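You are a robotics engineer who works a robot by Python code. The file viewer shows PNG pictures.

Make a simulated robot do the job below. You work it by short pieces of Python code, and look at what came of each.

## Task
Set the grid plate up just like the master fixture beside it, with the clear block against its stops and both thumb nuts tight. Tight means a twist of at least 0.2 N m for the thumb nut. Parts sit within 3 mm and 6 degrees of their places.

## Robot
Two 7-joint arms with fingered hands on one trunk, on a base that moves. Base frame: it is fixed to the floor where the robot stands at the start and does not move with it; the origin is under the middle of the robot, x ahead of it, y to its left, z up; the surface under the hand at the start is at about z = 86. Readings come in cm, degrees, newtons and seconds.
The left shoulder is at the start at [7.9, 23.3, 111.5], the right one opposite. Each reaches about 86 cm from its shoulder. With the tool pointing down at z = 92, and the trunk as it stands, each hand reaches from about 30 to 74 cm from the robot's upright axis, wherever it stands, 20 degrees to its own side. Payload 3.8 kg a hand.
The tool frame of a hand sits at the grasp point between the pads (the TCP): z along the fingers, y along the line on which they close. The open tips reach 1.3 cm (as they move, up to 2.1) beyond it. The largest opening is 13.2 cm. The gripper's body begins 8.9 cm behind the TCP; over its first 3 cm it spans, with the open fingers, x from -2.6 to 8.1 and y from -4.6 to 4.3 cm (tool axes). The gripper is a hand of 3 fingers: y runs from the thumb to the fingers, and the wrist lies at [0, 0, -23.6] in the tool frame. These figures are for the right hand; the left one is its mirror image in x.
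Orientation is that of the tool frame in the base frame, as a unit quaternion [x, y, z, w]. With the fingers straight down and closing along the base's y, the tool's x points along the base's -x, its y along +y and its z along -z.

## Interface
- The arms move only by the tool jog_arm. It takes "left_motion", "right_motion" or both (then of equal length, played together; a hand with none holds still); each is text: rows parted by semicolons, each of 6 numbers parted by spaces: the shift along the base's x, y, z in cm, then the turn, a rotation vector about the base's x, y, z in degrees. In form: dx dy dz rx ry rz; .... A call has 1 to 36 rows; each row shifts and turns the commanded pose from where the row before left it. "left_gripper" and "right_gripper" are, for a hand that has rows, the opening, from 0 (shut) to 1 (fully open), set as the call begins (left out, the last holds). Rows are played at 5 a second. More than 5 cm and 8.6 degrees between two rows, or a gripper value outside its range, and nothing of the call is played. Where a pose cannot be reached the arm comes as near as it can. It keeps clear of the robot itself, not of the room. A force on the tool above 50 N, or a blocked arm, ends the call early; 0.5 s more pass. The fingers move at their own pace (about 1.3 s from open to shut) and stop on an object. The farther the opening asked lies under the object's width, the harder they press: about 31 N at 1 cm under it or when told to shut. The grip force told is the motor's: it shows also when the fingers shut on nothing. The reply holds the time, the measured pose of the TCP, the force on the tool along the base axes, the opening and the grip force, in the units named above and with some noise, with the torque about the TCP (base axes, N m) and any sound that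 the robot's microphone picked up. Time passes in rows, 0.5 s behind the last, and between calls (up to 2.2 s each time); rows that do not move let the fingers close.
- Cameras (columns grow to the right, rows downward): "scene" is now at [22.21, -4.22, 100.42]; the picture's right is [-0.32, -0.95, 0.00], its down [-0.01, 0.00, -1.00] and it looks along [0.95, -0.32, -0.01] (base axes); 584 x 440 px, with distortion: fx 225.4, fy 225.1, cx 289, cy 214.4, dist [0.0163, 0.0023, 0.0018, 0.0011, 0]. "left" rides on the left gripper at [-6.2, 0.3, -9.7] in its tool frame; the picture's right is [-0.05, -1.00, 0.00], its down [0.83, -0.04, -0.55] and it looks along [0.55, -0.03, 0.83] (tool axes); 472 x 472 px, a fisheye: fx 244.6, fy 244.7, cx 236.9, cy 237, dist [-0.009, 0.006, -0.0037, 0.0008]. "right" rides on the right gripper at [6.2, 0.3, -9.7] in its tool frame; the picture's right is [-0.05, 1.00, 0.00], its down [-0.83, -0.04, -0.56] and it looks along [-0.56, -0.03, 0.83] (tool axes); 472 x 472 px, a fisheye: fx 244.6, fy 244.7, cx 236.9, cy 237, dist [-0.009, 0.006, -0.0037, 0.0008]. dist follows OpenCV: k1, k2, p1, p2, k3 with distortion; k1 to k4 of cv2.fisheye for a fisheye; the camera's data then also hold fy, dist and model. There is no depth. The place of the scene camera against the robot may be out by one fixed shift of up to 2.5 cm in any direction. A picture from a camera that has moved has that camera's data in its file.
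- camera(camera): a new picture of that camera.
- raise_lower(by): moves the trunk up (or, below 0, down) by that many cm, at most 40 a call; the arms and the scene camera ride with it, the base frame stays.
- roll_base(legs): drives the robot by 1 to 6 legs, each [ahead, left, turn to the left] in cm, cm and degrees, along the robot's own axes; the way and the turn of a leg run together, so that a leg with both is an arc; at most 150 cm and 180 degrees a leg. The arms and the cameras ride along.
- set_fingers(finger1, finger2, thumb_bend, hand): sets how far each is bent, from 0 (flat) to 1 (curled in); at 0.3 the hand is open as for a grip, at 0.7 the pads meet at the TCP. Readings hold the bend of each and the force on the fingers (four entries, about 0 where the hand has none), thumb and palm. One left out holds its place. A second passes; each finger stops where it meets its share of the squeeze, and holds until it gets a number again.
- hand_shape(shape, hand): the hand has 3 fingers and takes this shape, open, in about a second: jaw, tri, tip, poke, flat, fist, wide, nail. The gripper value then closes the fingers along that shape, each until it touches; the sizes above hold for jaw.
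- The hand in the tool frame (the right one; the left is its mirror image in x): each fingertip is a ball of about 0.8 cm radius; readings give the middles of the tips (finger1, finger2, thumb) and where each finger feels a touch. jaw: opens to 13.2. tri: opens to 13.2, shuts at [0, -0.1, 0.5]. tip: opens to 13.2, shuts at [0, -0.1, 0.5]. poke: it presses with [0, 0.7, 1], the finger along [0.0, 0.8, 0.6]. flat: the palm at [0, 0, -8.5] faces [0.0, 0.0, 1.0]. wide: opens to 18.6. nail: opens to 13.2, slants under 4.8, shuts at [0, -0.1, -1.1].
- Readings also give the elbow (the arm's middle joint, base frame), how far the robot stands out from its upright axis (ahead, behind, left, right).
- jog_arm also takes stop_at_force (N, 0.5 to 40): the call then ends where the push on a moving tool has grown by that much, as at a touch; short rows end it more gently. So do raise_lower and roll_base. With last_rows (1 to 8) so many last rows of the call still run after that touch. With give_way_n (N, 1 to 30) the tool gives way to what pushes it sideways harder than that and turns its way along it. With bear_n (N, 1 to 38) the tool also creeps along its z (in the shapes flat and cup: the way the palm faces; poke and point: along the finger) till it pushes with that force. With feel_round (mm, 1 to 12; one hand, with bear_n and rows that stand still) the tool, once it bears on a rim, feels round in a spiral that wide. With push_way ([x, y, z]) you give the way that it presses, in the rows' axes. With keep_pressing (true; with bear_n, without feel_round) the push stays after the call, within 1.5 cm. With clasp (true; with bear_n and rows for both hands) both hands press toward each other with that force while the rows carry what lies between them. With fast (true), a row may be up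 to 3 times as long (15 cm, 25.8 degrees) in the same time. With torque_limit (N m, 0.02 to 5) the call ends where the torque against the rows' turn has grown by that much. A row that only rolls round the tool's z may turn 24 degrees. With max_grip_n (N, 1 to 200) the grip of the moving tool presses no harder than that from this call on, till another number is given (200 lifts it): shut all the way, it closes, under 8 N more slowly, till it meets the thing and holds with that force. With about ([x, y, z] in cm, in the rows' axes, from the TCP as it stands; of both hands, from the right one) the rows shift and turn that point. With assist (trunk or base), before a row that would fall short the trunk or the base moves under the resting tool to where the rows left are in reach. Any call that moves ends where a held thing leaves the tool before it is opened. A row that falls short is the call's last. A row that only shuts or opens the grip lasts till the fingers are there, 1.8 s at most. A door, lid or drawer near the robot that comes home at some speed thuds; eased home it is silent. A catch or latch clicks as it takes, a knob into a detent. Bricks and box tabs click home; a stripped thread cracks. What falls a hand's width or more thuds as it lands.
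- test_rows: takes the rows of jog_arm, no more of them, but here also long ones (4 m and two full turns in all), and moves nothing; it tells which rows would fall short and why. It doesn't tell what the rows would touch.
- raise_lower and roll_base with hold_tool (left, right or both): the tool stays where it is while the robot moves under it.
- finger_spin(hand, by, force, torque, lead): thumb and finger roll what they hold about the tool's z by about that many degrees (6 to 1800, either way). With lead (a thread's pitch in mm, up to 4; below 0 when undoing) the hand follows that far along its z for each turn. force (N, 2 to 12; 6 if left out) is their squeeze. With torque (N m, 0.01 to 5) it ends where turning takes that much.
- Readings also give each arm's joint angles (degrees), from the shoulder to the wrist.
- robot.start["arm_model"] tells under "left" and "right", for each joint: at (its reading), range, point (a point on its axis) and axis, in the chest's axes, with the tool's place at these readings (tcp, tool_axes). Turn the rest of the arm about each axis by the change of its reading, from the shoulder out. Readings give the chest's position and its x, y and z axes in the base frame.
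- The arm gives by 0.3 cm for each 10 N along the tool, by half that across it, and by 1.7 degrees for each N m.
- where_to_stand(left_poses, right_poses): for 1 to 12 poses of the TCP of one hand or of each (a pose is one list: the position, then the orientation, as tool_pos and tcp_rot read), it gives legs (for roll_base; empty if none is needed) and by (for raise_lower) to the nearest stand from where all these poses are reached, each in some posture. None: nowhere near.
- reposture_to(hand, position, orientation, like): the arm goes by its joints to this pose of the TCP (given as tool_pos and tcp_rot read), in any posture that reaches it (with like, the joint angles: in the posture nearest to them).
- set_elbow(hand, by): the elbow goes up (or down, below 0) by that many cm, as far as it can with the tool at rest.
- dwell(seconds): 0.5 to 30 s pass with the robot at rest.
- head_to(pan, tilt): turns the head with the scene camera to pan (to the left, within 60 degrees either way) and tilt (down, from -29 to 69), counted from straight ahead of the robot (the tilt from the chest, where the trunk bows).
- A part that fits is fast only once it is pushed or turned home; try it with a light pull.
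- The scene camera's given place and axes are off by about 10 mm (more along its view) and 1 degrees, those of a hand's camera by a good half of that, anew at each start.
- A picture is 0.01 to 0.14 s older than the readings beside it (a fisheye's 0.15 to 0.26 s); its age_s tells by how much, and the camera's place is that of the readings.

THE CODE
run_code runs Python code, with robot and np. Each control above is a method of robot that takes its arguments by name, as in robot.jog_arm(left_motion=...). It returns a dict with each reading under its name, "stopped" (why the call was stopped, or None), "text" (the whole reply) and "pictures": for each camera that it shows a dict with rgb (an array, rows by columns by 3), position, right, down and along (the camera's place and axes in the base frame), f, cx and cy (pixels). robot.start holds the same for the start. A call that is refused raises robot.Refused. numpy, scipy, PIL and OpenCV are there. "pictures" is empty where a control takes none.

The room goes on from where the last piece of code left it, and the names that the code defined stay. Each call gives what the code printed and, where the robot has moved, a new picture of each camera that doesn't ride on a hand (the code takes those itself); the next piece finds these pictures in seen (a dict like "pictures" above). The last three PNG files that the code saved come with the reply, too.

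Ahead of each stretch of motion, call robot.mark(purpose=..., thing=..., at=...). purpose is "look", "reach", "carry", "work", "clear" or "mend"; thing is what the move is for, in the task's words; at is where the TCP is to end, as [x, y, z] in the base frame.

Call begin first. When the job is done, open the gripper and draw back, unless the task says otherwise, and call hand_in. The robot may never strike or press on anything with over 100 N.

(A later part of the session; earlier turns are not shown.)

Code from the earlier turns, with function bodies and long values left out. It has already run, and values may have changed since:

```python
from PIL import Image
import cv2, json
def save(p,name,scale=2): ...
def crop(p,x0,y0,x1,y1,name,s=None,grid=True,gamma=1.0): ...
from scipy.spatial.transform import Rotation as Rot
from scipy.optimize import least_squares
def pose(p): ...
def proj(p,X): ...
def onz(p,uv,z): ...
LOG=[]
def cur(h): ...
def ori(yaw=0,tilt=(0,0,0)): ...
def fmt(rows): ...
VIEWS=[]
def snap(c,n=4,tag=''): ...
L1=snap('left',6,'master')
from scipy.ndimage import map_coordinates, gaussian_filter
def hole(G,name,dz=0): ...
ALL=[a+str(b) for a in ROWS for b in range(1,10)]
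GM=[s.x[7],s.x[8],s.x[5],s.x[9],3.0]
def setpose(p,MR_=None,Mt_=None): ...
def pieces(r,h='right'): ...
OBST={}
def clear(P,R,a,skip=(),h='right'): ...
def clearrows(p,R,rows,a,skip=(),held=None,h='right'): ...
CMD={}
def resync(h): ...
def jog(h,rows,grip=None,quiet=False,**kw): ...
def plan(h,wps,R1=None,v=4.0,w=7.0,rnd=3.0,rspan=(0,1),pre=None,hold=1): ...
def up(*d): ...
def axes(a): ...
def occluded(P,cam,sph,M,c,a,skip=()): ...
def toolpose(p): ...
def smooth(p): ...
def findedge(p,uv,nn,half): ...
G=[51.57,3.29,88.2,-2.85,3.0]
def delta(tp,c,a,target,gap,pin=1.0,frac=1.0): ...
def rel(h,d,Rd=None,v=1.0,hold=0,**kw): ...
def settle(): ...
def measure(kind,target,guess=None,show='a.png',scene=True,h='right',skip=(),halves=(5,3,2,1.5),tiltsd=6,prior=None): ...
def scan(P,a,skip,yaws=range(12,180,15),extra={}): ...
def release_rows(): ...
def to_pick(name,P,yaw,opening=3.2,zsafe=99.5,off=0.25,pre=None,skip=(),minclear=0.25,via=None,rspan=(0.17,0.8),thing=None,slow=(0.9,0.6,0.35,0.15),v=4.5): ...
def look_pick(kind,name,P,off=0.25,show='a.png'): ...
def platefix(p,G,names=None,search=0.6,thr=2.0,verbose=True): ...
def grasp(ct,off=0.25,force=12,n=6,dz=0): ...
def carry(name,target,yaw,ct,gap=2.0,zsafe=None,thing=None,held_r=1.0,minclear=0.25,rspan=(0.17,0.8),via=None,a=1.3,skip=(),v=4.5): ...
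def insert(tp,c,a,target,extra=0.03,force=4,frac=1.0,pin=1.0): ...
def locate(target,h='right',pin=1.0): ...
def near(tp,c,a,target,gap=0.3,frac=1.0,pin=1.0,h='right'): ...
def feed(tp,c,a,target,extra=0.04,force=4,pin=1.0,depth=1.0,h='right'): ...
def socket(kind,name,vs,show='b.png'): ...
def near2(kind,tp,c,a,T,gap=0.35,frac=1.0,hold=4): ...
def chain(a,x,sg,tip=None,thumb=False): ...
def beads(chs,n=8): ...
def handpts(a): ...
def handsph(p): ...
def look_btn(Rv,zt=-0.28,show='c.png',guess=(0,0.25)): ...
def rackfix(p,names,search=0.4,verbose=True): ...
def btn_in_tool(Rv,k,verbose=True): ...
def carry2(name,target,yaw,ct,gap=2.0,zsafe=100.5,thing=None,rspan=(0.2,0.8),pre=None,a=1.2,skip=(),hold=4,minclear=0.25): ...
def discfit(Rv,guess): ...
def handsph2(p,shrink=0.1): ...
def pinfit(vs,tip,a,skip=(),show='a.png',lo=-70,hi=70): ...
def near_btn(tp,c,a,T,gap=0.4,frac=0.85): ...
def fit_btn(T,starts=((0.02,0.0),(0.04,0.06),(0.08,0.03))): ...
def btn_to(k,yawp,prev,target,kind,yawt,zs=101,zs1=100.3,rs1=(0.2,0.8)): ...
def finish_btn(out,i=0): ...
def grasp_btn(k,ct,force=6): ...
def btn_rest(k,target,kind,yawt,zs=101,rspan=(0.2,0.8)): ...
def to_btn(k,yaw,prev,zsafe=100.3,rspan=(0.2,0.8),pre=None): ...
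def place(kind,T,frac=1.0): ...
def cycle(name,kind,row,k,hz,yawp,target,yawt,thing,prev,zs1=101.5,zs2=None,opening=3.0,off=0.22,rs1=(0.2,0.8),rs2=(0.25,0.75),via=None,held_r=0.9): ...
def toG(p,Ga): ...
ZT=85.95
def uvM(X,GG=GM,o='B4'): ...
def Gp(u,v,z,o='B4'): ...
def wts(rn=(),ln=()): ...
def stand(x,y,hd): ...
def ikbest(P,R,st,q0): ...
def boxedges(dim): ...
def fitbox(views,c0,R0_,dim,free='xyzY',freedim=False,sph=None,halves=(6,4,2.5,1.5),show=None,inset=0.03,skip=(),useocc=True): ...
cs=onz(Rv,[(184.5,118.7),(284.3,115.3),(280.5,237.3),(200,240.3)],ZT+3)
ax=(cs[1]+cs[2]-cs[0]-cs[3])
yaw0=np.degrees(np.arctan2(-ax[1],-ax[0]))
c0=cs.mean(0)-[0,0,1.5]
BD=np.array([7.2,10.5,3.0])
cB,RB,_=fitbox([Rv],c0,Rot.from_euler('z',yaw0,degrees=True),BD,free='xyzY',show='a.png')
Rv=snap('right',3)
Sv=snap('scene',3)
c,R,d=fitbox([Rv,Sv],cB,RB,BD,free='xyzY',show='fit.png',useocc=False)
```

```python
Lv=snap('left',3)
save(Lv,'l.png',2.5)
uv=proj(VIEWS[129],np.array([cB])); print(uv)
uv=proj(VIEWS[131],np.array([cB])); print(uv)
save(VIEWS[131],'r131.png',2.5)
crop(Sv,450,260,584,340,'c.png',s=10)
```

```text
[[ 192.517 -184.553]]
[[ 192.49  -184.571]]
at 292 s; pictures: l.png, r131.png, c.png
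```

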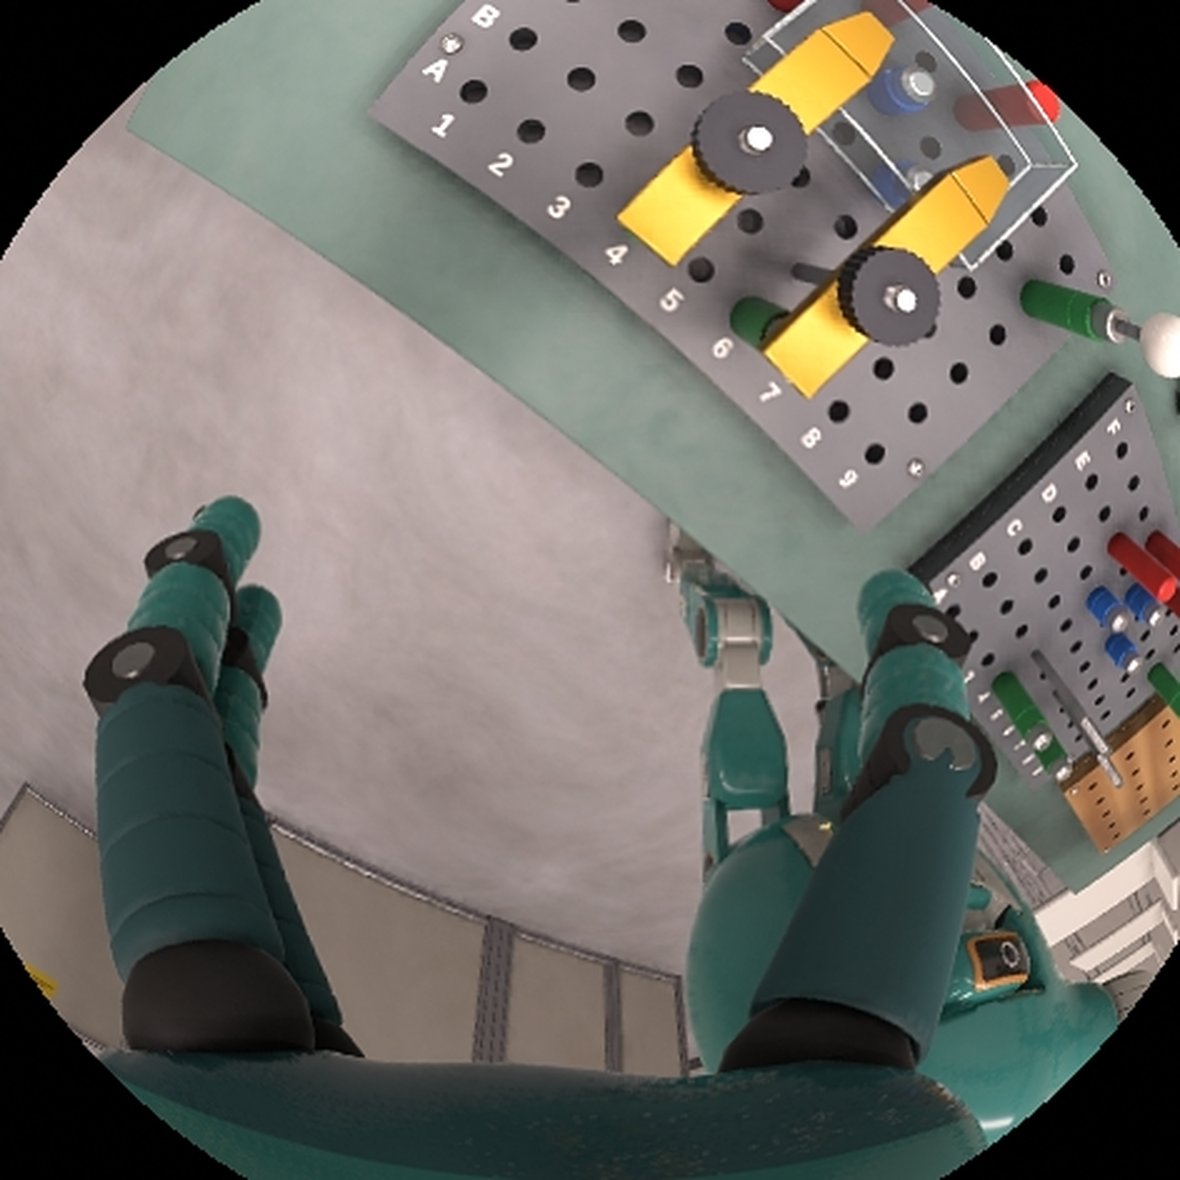

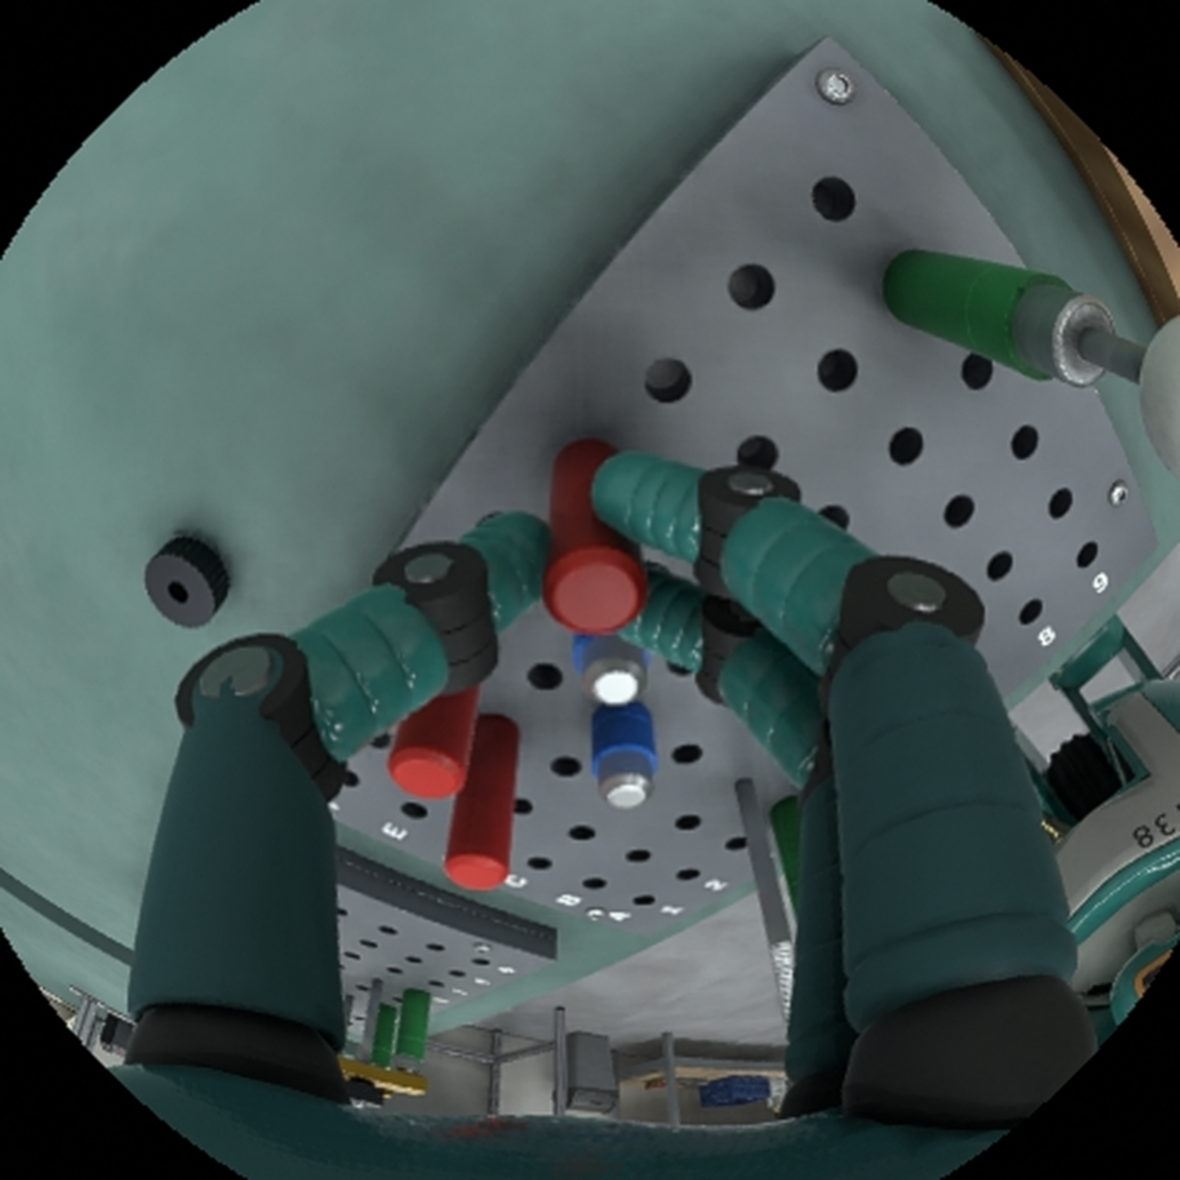

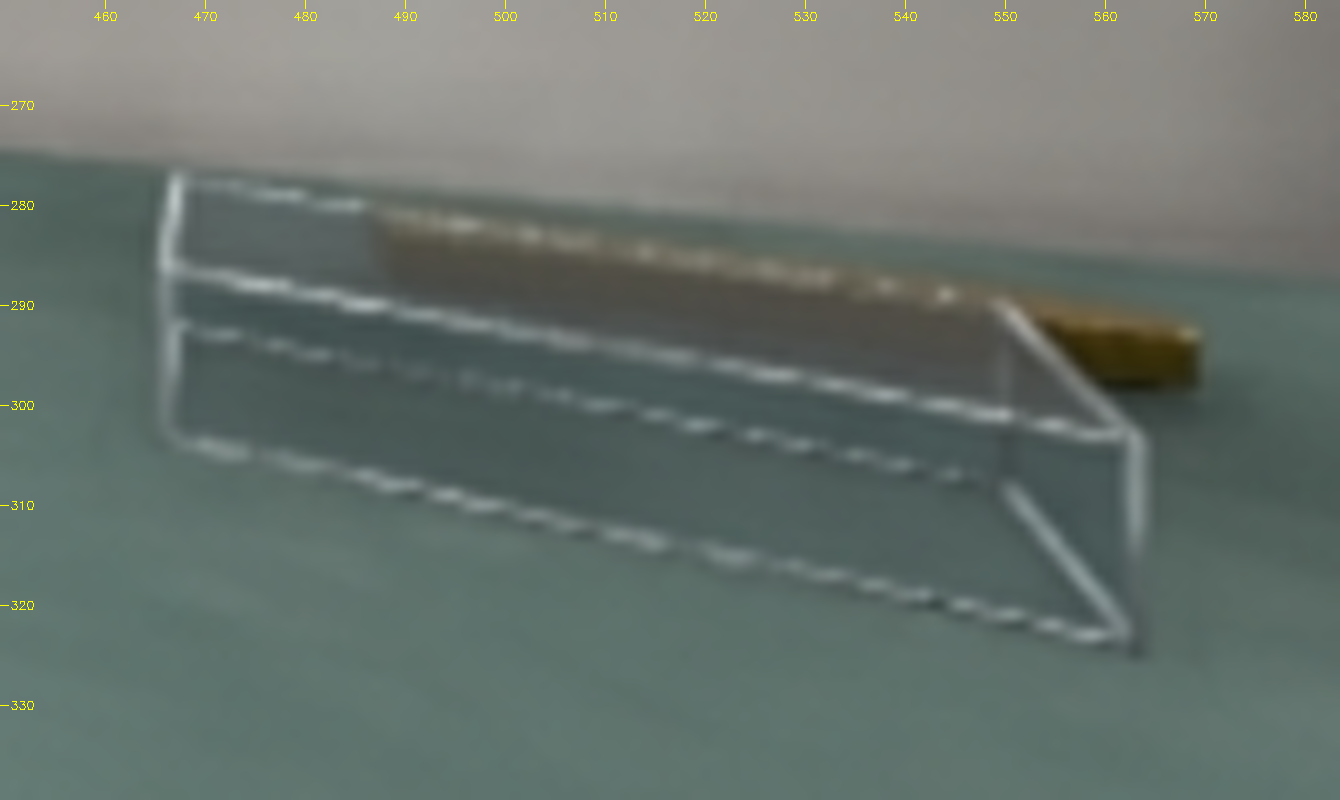

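```python
cB,RB=c,R
tgt=np.array([cB[0],cB[1],88.3])
robot.mark(purpose='reach',thing='clear block',at=[float(x) for x in np.round(tgt,1)])
rows=plan('right',[tgt+[0,0,4.5],tgt],ori(69.4),v=2.2,w=3,rnd=2.0,rspan=(0,0.6),hold=3)
print(np.round(rows,2))
r=jog('right',rows); pieces(r)
Rv=snap('right',3); setpose(Rv); save(Rv,'r.png',2)
c,R,d=fitbox([Rv],cB,RB,BD,free='xyzY',show='fit.png',useocc=False,sph=handsph(Rv))
tp,tR=toolpose(Rv); print('in tool',tR.inv().apply(c-tp),(tR.inv()*R).as_euler('xyz',degrees=True))
```

```text
[[ 0.03  0.12 -0.46 -0.04 -0.03  0.09]
 [ 0.08  0.37 -1.38 -0.12 -0.08  0.26]
 [ 0.1   0.45 -1.85 -0.16 -0.11  0.35]
 [ 0.05  0.23 -1.89 -0.14 -0.1   0.31]
 [ 0.01  0.03 -1.9  -0.   -0.    0.  ]
 [ 0.    0.   -1.14 -0.   -0.    0.  ]
 [ 0.    0.   -0.38 -0.   -0.    0.  ]
 [ 0.    0.    0.    0.    0.    0.  ]
 [ 0.    0.    0.    0.    0.    0.  ]
 [ 0.    0.    0.    0.    0.    0.  ]]
t 294.2 stopped: None | pos [ 84.72 -30.65  88.34] z [-0.004  0.002 -1.   ] y [-0.936  0.352  0.004] | F [0.8, -0.2, 0.9] T [0.0, -0.01, 0.01] | w 9.51 g 0.1 | J [96.2, 95.4, -79.7, 86.4, -77.4, 80.1, 68.4]
   >> right joints allow a turn about the tool's z of: [100.0, -240.0]
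tips [[1.17, 5.61, 0.52], [-1.19, 5.63, 0.51], [0.0, -5.65, 0.36]] ff [0.0, 0.1, 0.0, 0.0, 0.0, 0.0] touch None meanF [-0.07, -0.16, -0.32]
box [ 85.055 -30.486  87.467] rpy [  0.      0.    -19.195] dim [ 7.2 10.5  3. ] n [7] e 0.06
in tool [-0.271 -0.26   0.872] [179.957   0.253 -91.422]
at 294 s; pictures: scene, r.png, fit.png
```

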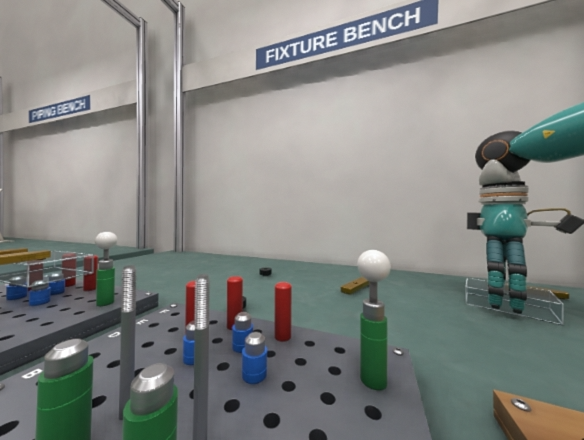

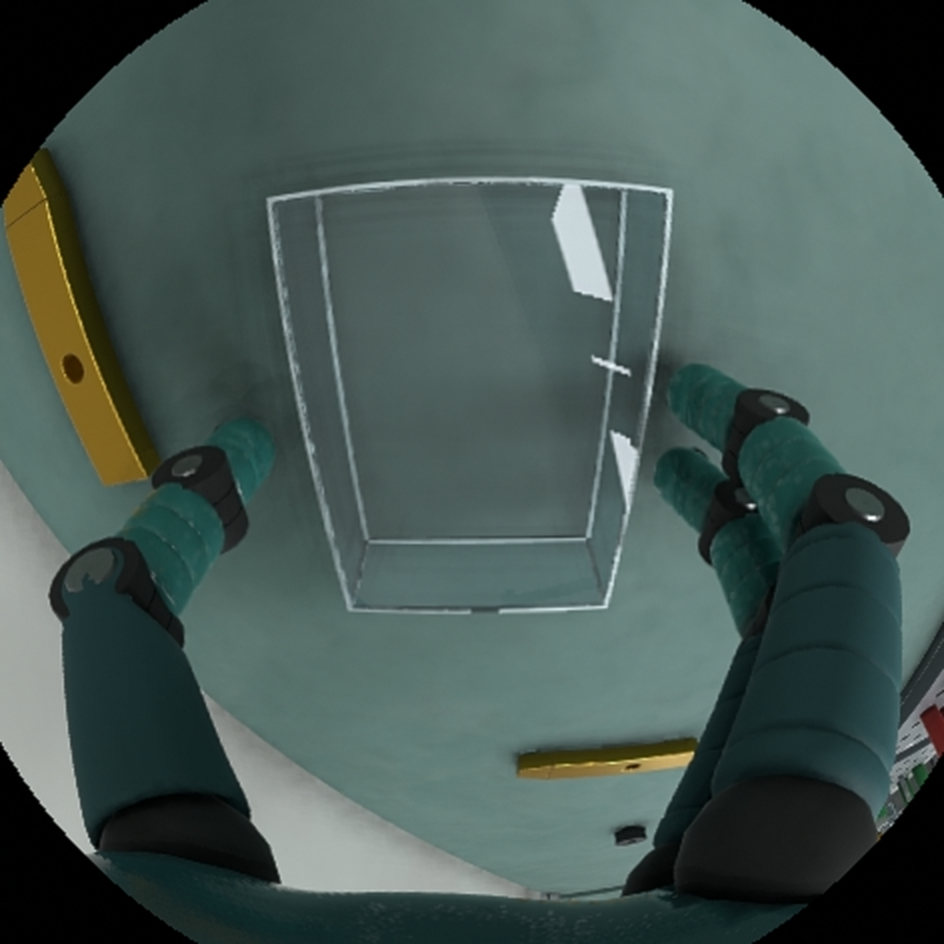

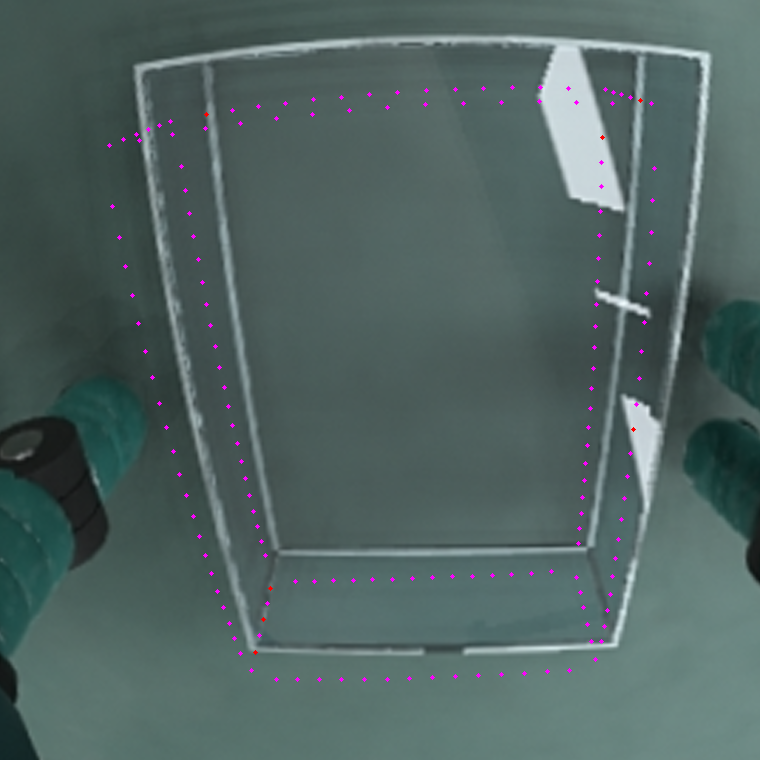

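```python
def boxcorners(p,px,loc,c0,R0_):
    def f(x):
        R=Rot.from_euler('z',x[3],degrees=True)*R0_
        return (proj(p,R.apply(np.array(loc)*BD/2)+c0+x[:3])-px).ravel()
    s=least_squares(f,np.zeros(4)); print('corner res',np.round(s.fun,1))
    return c0+s.x[:3],Rot.from_euler('z',s.x[3],degrees=True)*R0_
px=np.array([(268,200),(671,189),(607,607),(348,610),(367,541),(588,540)])/2-0.25
loc=[(1,-1,1),(-1,-1,1),(-1,1,1),(1,1,1),(1,1,-1),(-1,1,-1)]
c,R=boxcorners(Rv,px,loc,cB,RB)
c,R,d=fitbox([Rv],c,R,BD,free='xyzY',show='fit.png',useocc=False,sph=handsph(Rv),halves=(3,2,1.5))
tp,tR=toolpose(Rv); print('in tool',tR.inv().apply(c-tp),(tR.inv()*R).as_euler('xyz',degrees=True), tp, CMD['right'][0], Rv.get('age_s'))
for l in LOG[-4:]: print(l['t'],l['right_tool_pos'],l['right_joint angles'],l['robot x, y, heading'],l['chest position'],l['chest axes'], l['left_tool_pos'])
```

```text
corner res [-0.8 -0.2  0.5  0.8 -0.3  0.1  0.6  0.3 -0.3 -0.3  0.1 -1.4]
box [ 84.317 -31.116  87.464] rpy [  0.      0.    -21.252] dim [ 7.2 10.5  3. ] n [152] e 0.20
in tool [0.578 0.209 0.877] [179.967   0.254 -89.365] [ 84.72 -30.65  88.34] [ 85.092 -30.585  88.3  ] 0.243
283.4 [59.16, -0.08, 92.78] [119.7, 29.4, -78.8, 58.5, -81.5, 92.9, 17.9] [-0.17, -0.28, 0.0] [3.33, 0.04, 110.1] [[0.9139, 0.0, -0.406], [0.0, 1.0, 0.0], [0.406, 0.0, 0.9139]] [53.99, 34.88, 103.99]
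289.6 [49.23, -49.84, 97.42] [105.7, 98.4, -77.1, 84.1, -75.5, 92.8, 67.4] [-0.17, -0.28, 0.0] [3.44, 0.02, 110.17] [[0.9155, 0.0, -0.4024], [0.0, 1.0, 0.0001], [0.4024, -0.0001, 0.9155]] [53.99, 34.88, 103.99]
292.1 [84.83, -31.79, 97.3] [105.8, 98.3, -77.1, 84.0, -75.6, 92.9, 67.4] [15.56, -19.84, 35.1] [18.62, -17.55, 110.21] [[0.7491, 0.526, -0.4028], [-0.5745, 0.8185, 0.0006], [0.33, 0.2309, 0.9153]] [40.0, 40.09, 103.93]
294.2 [84.72, -30.65, 88.34] [96.2, 95.4, -79.7, 86.4, -77.4, 80.1, 68.4] [15.52, -19.83, 35.0] [18.63, -17.44, 110.12] [[0.7498, 0.5253, -0.4024], [-0.5738, 0.819, 0.0], [0.3296, 0.2309, 0.9155]] [39.99, 40.25, 103.89]
at 294 s; pictures: fit.png
```

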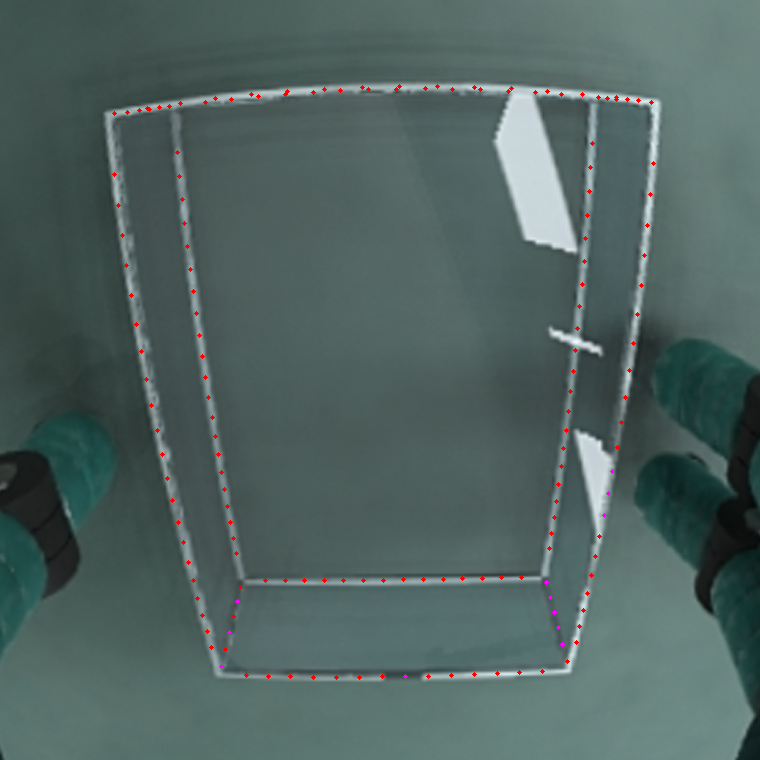

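```python
cB,RB=c,R; Vblock=Rv
resync('right')
d=np.r_[(cB-tp)[:2],0]
rows=[list(d*0.6)+[0,0,-0.35],list(d*0.4)+[0,0,-0.25]]
r=jog('right',rows)
robot.mark(purpose='reach',thing='clear block',at=[float(x) for x in np.round([cB[0],cB[1],88.3],1)])
r=jog('right',np.zeros((5,6)),grip=0,max_grip_n=22); pieces(r)
Rv=snap('right',3); setpose(Rv); save(Rv,'r.png',2)
c,R,d=fitbox([Rv],cB,RB,BD,free='xyzXPY',show='fit.png',useocc=False,sph=handsph(Rv),halves=(5,3,2,1.5))
tp,tR=toolpose(Rv); print('in tool',tR.inv().apply(c-tp),(tR.inv()*R).as_euler('xyz',degrees=True), tp)
```

```text
t 294.9 stopped: None | pos [ 84.49 -31.36  88.43] z [-0.001 -0.003 -1.   ] y [-0.933  0.359 -0.001] | F [0.6, 0.1, -0.5] T [0.02, -0.01, 0.01] | w 9.51 g 0.0 | J [96.0, 96.3, -79.6, 87.6, -77.3, 79.8, 69.0]
   >> right joints allow a turn about the tool's z of: [100.0, -240.0]
t 297.5 stopped: None | pos [ 84.5  -31.37  88.4 ] z [-0.002 -0.001 -1.   ] y [-0.933  0.359  0.001] | F [0.3, -0.1, -0.3] T [0.02, 0.03, -0.01] | w 6.56 g 22.1 | J [95.9, 96.2, -79.7, 87.5, -77.3, 79.9, 69.0]
   >> right joints allow a turn about the tool's z of: [100.0, -240.0]
tips [[1.24, 3.99, 0.49], [-1.24, 3.94, 0.52], [-0.01, -4.36, 0.41]] ff [10.8, 10.6, 0.0, 0.1, 21.0, 0.1] touch [[1.26, 3.52, 0.49], [-1.11, 3.39, 0.44], [0.0, -3.82, 0.43]] meanF [-0.23, -0.04, -0.02]
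box [ 84.29  -31.333  87.313] rpy [  1.954   0.334 -21.175] dim [ 7.2 10.5  3. ] n [64] e 0.20
in tool [0.039 0.208 1.088] [-177.952   -0.269  -89.856] [ 84.5  -31.37  88.4 ]
at 298 s; pictures: scene, r.png, fit.png
```

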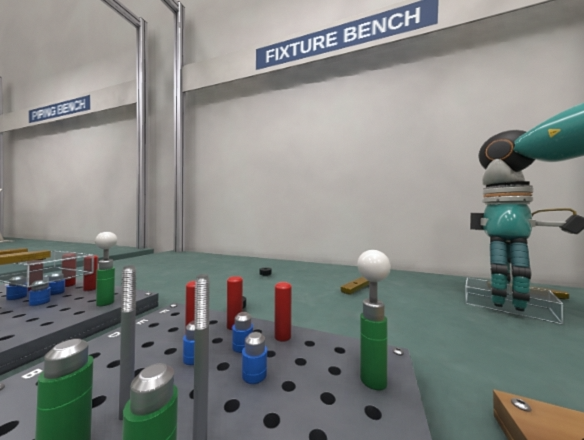

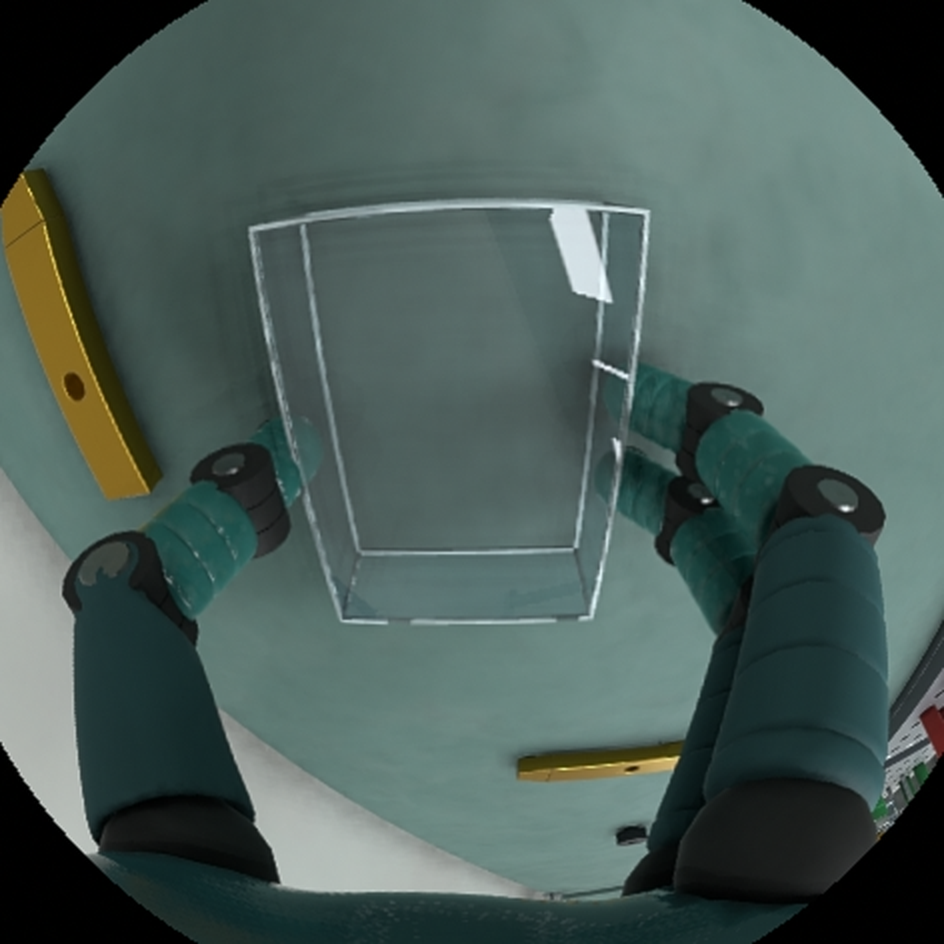

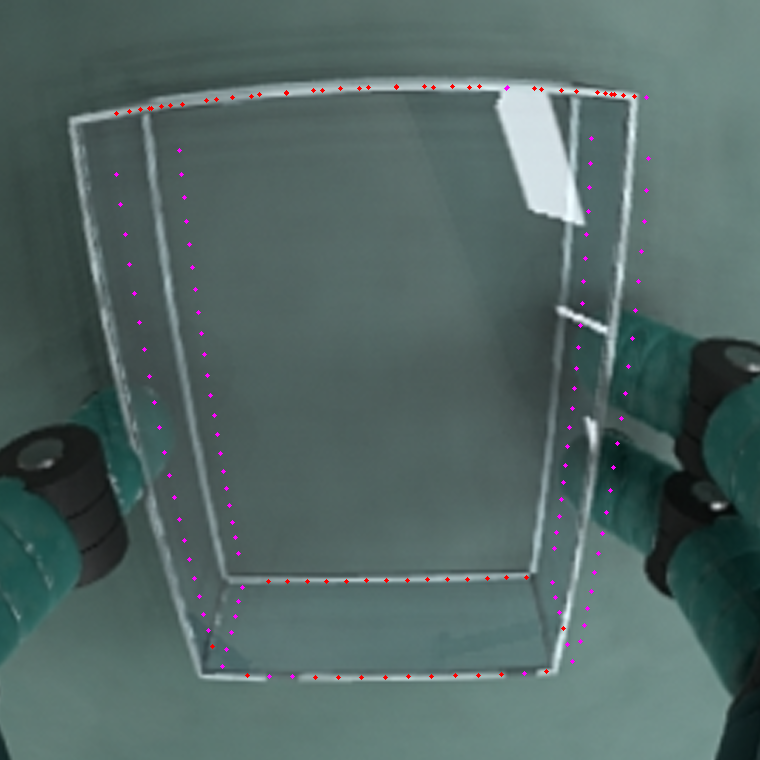

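```python
px=np.array([(251,229),(648,210),(594,618),(341,621),(357,552),(577,550)])/2-0.25
c,R=boxcorners(Rv,px,loc,cB,RB)
c,R,d=fitbox([Rv],c,R,BD,free='xyzXPY',show='fit.png',useocc=False,sph=handsph(Rv),halves=(3,2,1.5))
tp,tR=toolpose(Rv); Bt=tR.inv().apply(c-tp); BR=tR.inv()*R
print('in tool',Bt,BR.as_euler('xyz',degrees=True), tp)
Vblock2=Rv
c2,R2_,d2=fitbox([Rv],c,R,BD,free='xyXPY',freedim=True,useocc=False,sph=handsph(Rv),halves=(2,1.5))
# target
cT=Gp(7.5,-3.13,3.2+1.5); RT=Rot.from_euler('z',G[3],degrees=True)
TR=RT*BR.inv(); TP=cT-TR.apply(Bt); print(cT,TP,TR.as_matrix())
for du,dv,dz in [(0,0,0),(-0.4,-0.4,0),(-0.4,-0.4,2),(-0.4,-0.4,4),(-0.4,-0.4,6)]:
    P=TP+Gp(du,dv,dz)-Gp(0,0,0)
    print(du,dv,dz,clear(P,TR,4.2),clear(P,TR,5.0))
print(robot.test_rows(right_motion=fmt([[0,0,12,0,0,0],list(TP+[0,0,8]-tp-[0,0,12])+[0,0,18],[0,0,-8,0,0,0]]))['text'])
```

```text
corner res [-0.9 -0.2  0.5  0.5 -0.7  0.2  0.1  0.   1.1 -0.2 -0.  -0.9]
box [ 84.646 -31.526  87.515] rpy [  0.249  -0.123 -21.261] dim [ 7.2 10.5  3. ] n [133] e 0.20
in tool [ 0.091 -0.194  0.884] [-179.657    0.187  -89.769] [ 84.5  -31.37  88.4 ]
box [ 84.65  -31.506  87.515] rpy [ -0.266  -0.182 -21.232] dim [ 7.19  10.575  2.982] n [130] e 0.16
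[54.56   3.011 92.9  ] [54.374  3.116 93.785] [[-0.046 -0.999 -0.004]
 [-0.999  0.046 -0.006]
 [ 0.006  0.003 -1.   ]]
0 0 0 (1.09, 'studB6') (0.99, 'studB6')
-0.4 -0.4 0 (0.54, 'studB6') (0.43, 'studB6')
-0.4 -0.4 2 (0.97, 'studB6') (0.65, 'studB6')
-0.4 -0.4 4 (1.5, 'studB6') (0.96, 'studB6')
-0.4 -0.4 6 (2.17, 'studB6') (1.59, 'studB6')
every row is in reach
right fingertips at the last pose, as now bent (base frame): [[50.4, 2.4, 93.3], [50.5, 4.8, 93.3], [58.7, 3.1, 93.4]]
at 298 s; pictures: scene, fit.png
```

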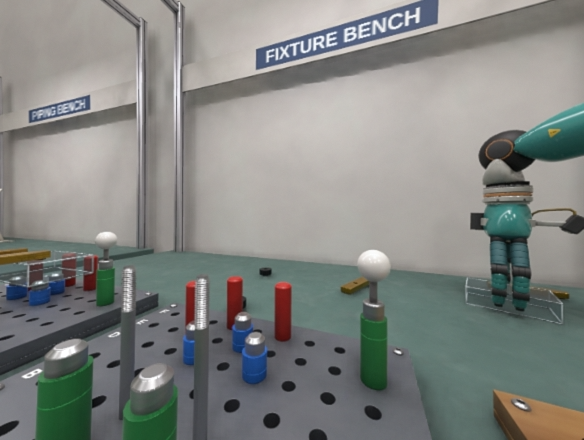

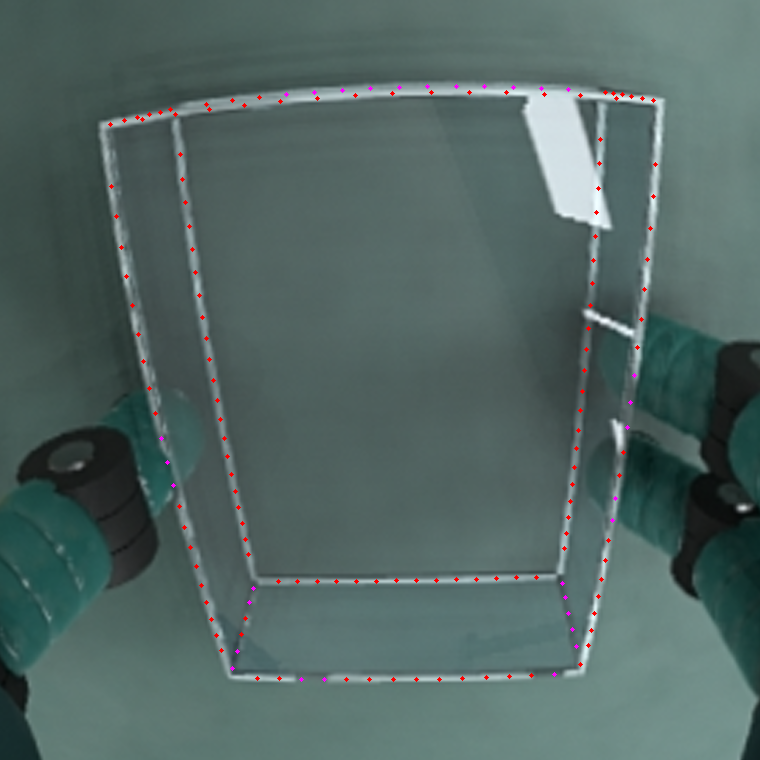

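```python
def dG(du,dv,dz=0): return Gp(du,dv,dz)-Gp(0,0,0)
heldB=[(Bt+BR.apply([sx*3.6,sy*5.3,-1.5]),0.05) for sx in np.linspace(-1,1,6) for sy in np.linspace(-1,1,8)]
hov=TP+dG(-0.3,-0.3,3.5)
robot.mark(purpose='carry',thing='clear block',at=[float(x) for x in np.round(TP,1)])
p0=CMD['right'][0]
wps=[p0+[-0.5,0.5,7],np.array([66,0.5,99.5]),hov+[2,0,1.5],hov]
rows=plan('right',wps,TR,v=3.8,w=4,rnd=5.0,rspan=(0.1,0.8),pre=up(0.4,0.9),hold=5)
print(len(rows),clearrows(*CMD['right'],rows,4.2,held=heldB))
print(np.round(rows,2))
```

```text
24 (1.04, 'E3/part', 18)
[[ 0.    0.    0.4   0.    0.    0.  ]
 [ 0.    0.    0.9   0.    0.    0.  ]
 [-0.08  0.08  0.89 -0.    0.    0.  ]
 [-0.27  0.31  2.64 -0.    0.    0.  ]
 [-1.36  2.26  2.22 -0.02  0.    0.93]
 [-1.75  3.03  0.65 -0.04  0.    1.8 ]
 [-1.76  3.08  0.41 -0.04  0.    1.8 ]
 [-1.76  3.08  0.41 -0.04  0.    1.8 ]
 [-1.76  3.08  0.41 -0.04  0.    1.8 ]
 [-1.76  3.08  0.41 -0.04  0.    1.8 ]
 [-1.76  3.08  0.41 -0.04  0.    1.8 ]
 [-1.76  3.08  0.41 -0.04  0.    1.8 ]
 [-1.76  3.08  0.41 -0.04  0.    1.8 ]
 [-2.16  2.81  0.31 -0.04  0.    1.8 ]
 [-2.96  1.97  0.05 -0.03  0.    1.51]
 [-3.4   1.03 -0.2  -0.    0.    0.  ]
 [-3.46  0.73 -0.48 -0.    0.    0.  ]
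 [-1.91  0.2  -0.87 -0.    0.    0.  ]
 [-0.57  0.   -0.43 -0.    0.    0.  ]
 [ 0.    0.    0.    0.    0.    0.  ]
 [ 0.    0.    0.    0.    0.    0.  ]
 [ 0.    0.    0.    0.    0.    0.  ]
 [ 0.    0.    0.    0.    0.    0.  ]
 [ 0.    0.    0.    0.    0.    0.  ]]
at 298 s; pictures: none, as the robot has not moved
```

```python
r=jog('right',rows); pieces(r)
Rv=snap('right',3); Sv=snap('scene',3); setpose(Rv); platefix(Rv,G); platefix(Sv,G)
tp,tR=toolpose(Rv); print('tool (plate)',tp,'read',cur('right')[0])
c,R,d=fitbox([Rv],tp+tR.apply(Bt),tR*BR,BD,free='xyzXPY',show='fit.png',useocc=False,sph=handsph(Rv),halves=(3,2,1.5))
print('in tool',tR.inv().apply(c-tp),(tR.inv()*R).as_euler('xyz',degrees=True))
save(Rv,'r.png',2); save(Sv,'s.png',2)
```

```text
t 302.4 stopped: None | pos [54.08  3.06 97.49] z [ 0.001 -0.01  -1.   ] y [-0.999  0.045 -0.002] | F [0.5, -0.2, -1.8] T [-0.01, -0.03, -0.04] | w 6.55 g 21.7 | J [122.0, 49.3, -74.6, 104.9, -74.7, 92.0, 120.7]
   >> right joints allow a turn about the tool's z of: [50.0, -290.0]
tips [[1.24, 3.99, 0.49], [-1.24, 3.94, 0.52], [-0.01, -4.36, 0.41]] ff [10.6, 10.6, 0.0, 0.0, 21.1, 0.0] touch [[1.24, 3.36, 0.44], [-1.0, 3.32, 0.52], [0.08, -3.89, 0.37]] meanF [-0.1, 0.18, -2.54]
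right holes 35 rms 0.09
scene holes 13 rms 0.04
tool (plate) [54.105  3.054 97.451] read [54.08  3.06 97.49]
box [54.31   2.99  96.498] rpy [ 0.421 -0.432 -3.011] dim [ 7.2 10.5  3. ] n [147] e 0.19
in tool [ 0.045 -0.207  0.954] [-179.026    0.358  -89.747]
at 302 s; pictures: scene, fit.png, r.png, s.png
```

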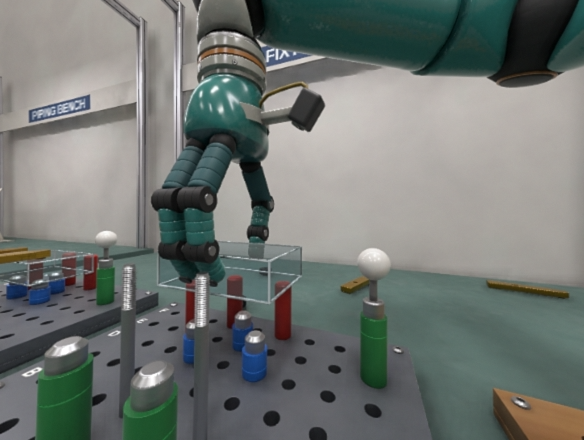

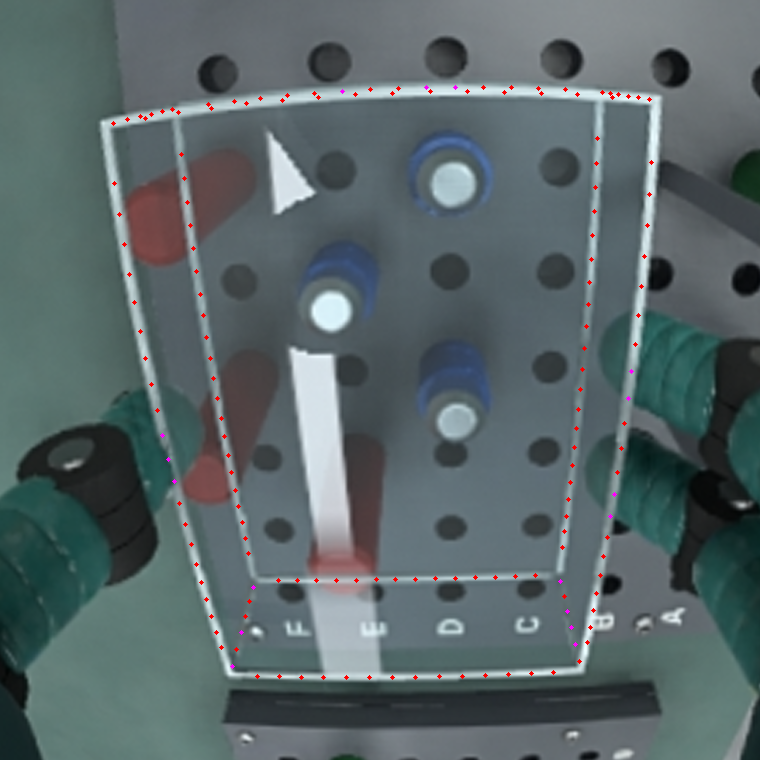

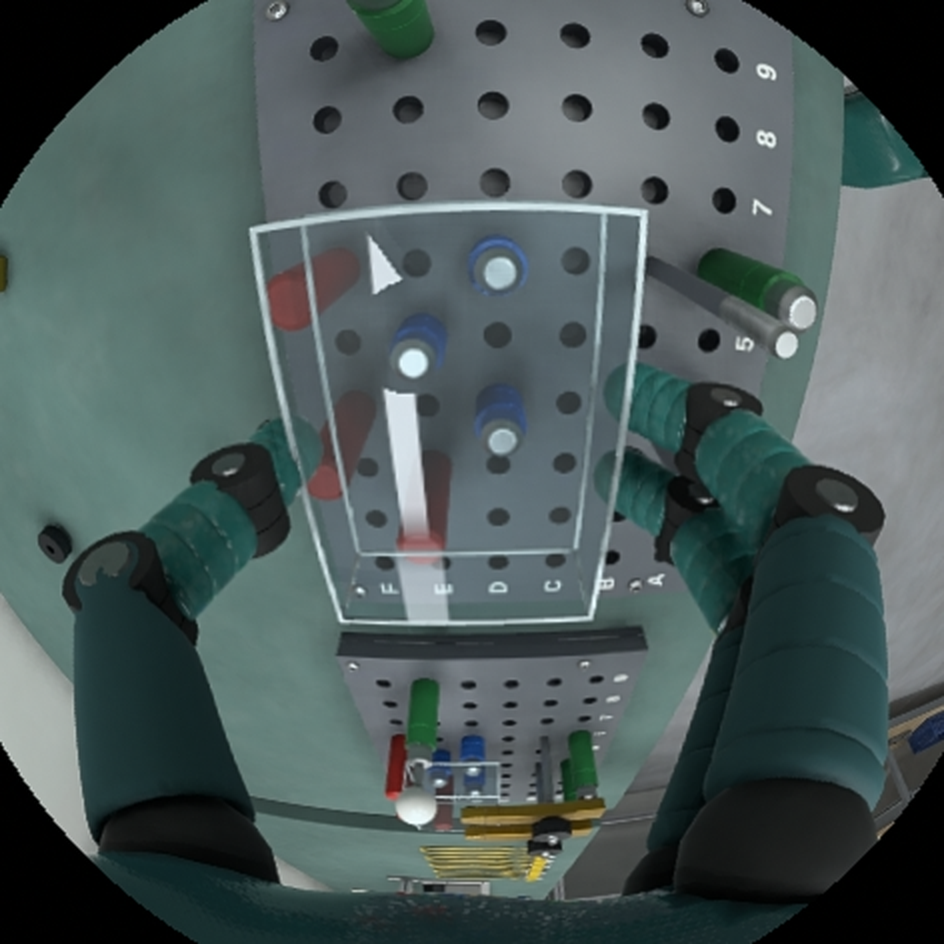

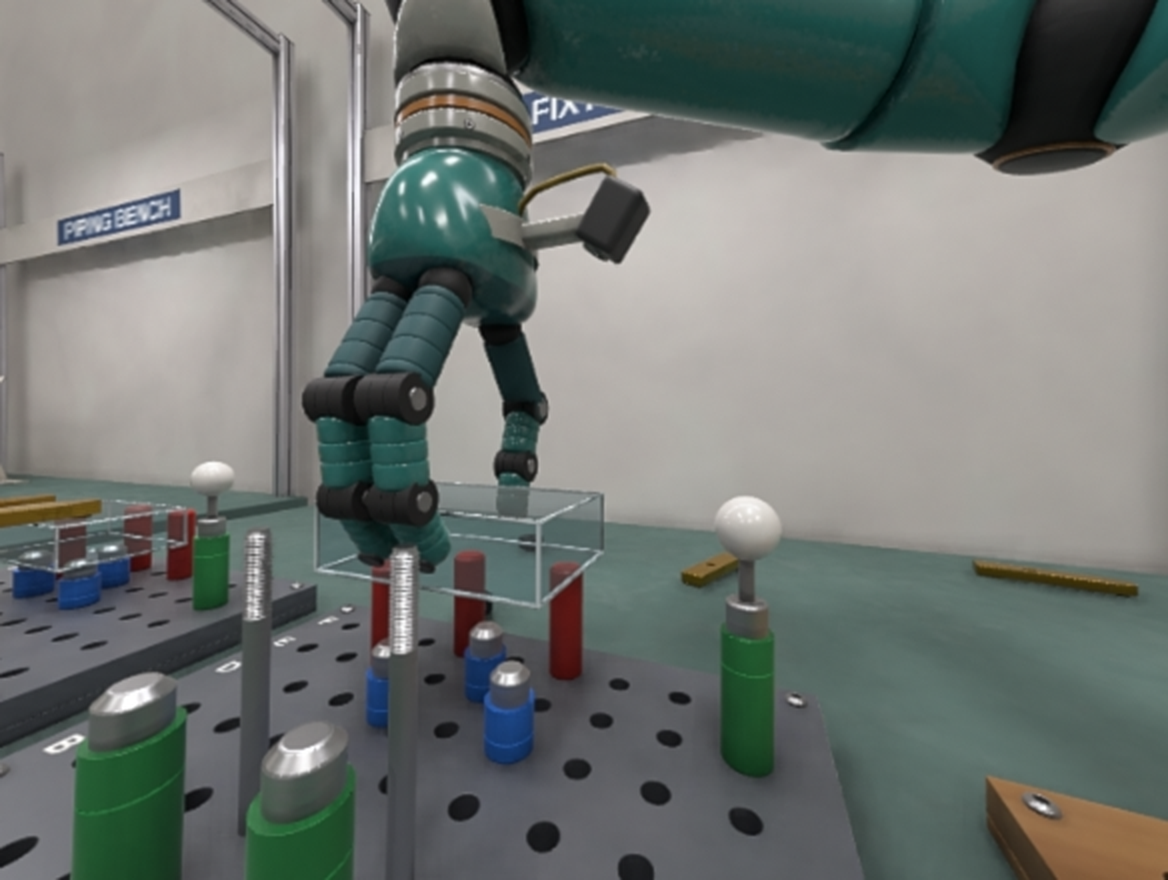

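```python
def uvz(P):
    a=np.radians(G[3]); d=np.array(P)-hole(G,'B4'); return np.array([d[0]*np.cos(a)+d[1]*np.sin(a),-d[0]*np.sin(a)+d[1]*np.cos(a),d[2]])
c,R,d=fitbox([Rv,Sv],c,R,BD,free='xyzXPY',freedim=True,useocc=False,sph=handsph(Rv),halves=(3,2,1.5),show='fit.png')
print(uvz(c))
Bt=tR.inv().apply(c-tp); BR=tR.inv()*R
Rd=RT*R.inv(); print('rot',Rd.as_rotvec(degrees=True))
cN=Gp(7.5-0.28,-3.13-0.3,3.2+1.5+0.35)
dd=cN-(Rd*tR).apply(Bt)-tp; print(dd)
rv=Rd.as_rotvec(degrees=True)
rows=[list(np.r_[dd[:2]*0.6,-0.25])+list(rv*0.6),list(np.r_[dd[:2]*0.4,-0.45])+list(rv*0.4)]
left=dd[2]+0.7
rows+=up(*(left*np.array([0.26,0.28,0.25,0.14,0.07])))+up(0,0,0)
print(np.round(rows,2))
r=jog('right',rows,stop_at_force=4); pieces(r)
Rv=snap('right',3); Sv=snap('scene',3); setpose(Rv); platefix(Rv,G); platefix(Sv,G)
tp,tR=toolpose(Rv); print('tool (plate)',tp,'read',cur('right')[0])
c,R,d=fitbox([Rv,Sv],tp+tR.apply(Bt),tR*BR,BD,free='xyzXPY',show='fit.png',useocc=False,sph=handsph(Rv),halves=(3,2,1.5))
print(uvz(c))
```

```text
box [54.298  2.932 96.616] rpy [ 0.291 -0.465 -2.992] dim [ 7.125 10.399  2.948] n [147, 98] e 0.17
[ 7.243 -3.222  8.416]
rot [-0.267  0.479  0.141]
[-0.027 -0.203 -3.365]
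[[-0.02 -0.12 -0.25 -0.16  0.29  0.08]
 [-0.01 -0.08 -0.45 -0.11  0.19  0.06]
 [ 0.    0.   -0.69  0.    0.    0.  ]
 [ 0.    0.   -0.75  0.    0.    0.  ]
 [ 0.    0.   -0.67  0.    0.    0.  ]
 [ 0.    0.   -0.37  0.    0.    0.  ]
 [ 0.    0.   -0.19  0.    0.    0.  ]
 [ 0.    0.    0.    0.    0.    0.  ]
 [ 0.    0.    0.    0.    0.    0.  ]
 [ 0.    0.    0.    0.    0.    0.  ]]
t 304.8 stopped: None | pos [54.34  2.59 93.86] z [-0.007 -0.01  -1.   ] y [-0.999  0.047  0.007] | F [-0.2, 0.1, -2.8] T [0.02, -0.01, -0.01] | w 6.55 g 22.3 | J [118.5, 49.5, -76.2, 106.8, -77.9, 89.2, 121.1]
   >> right joints allow a turn about the tool's z of: [50.0, -290.0]
tips [[1.24, 3.99, 0.49], [-1.24, 3.94, 0.52], [-0.01, -4.36, 0.41]] ff [10.5, 10.6, 0.0, 0.0, 21.1, 0.0] touch [[1.21, 3.36, 0.58], [-1.16, 3.38, 0.45], [-0.01, -3.73, 0.37]] meanF [-0.11, -0.38, -2.47]
right holes 24 rms 0.14
scene holes 11 rms 0.04
tool (plate) [54.281  2.674 93.98 ] read [54.34  2.59 93.86]
box [54.484  2.586 93.095] rpy [-0.229  0.279 -3.002] dim [ 7.2 10.5  3. ] n [132, 95] e 0.30
[ 7.445 -3.558  4.895]
at 305 s; pictures: scene, fit.png
```

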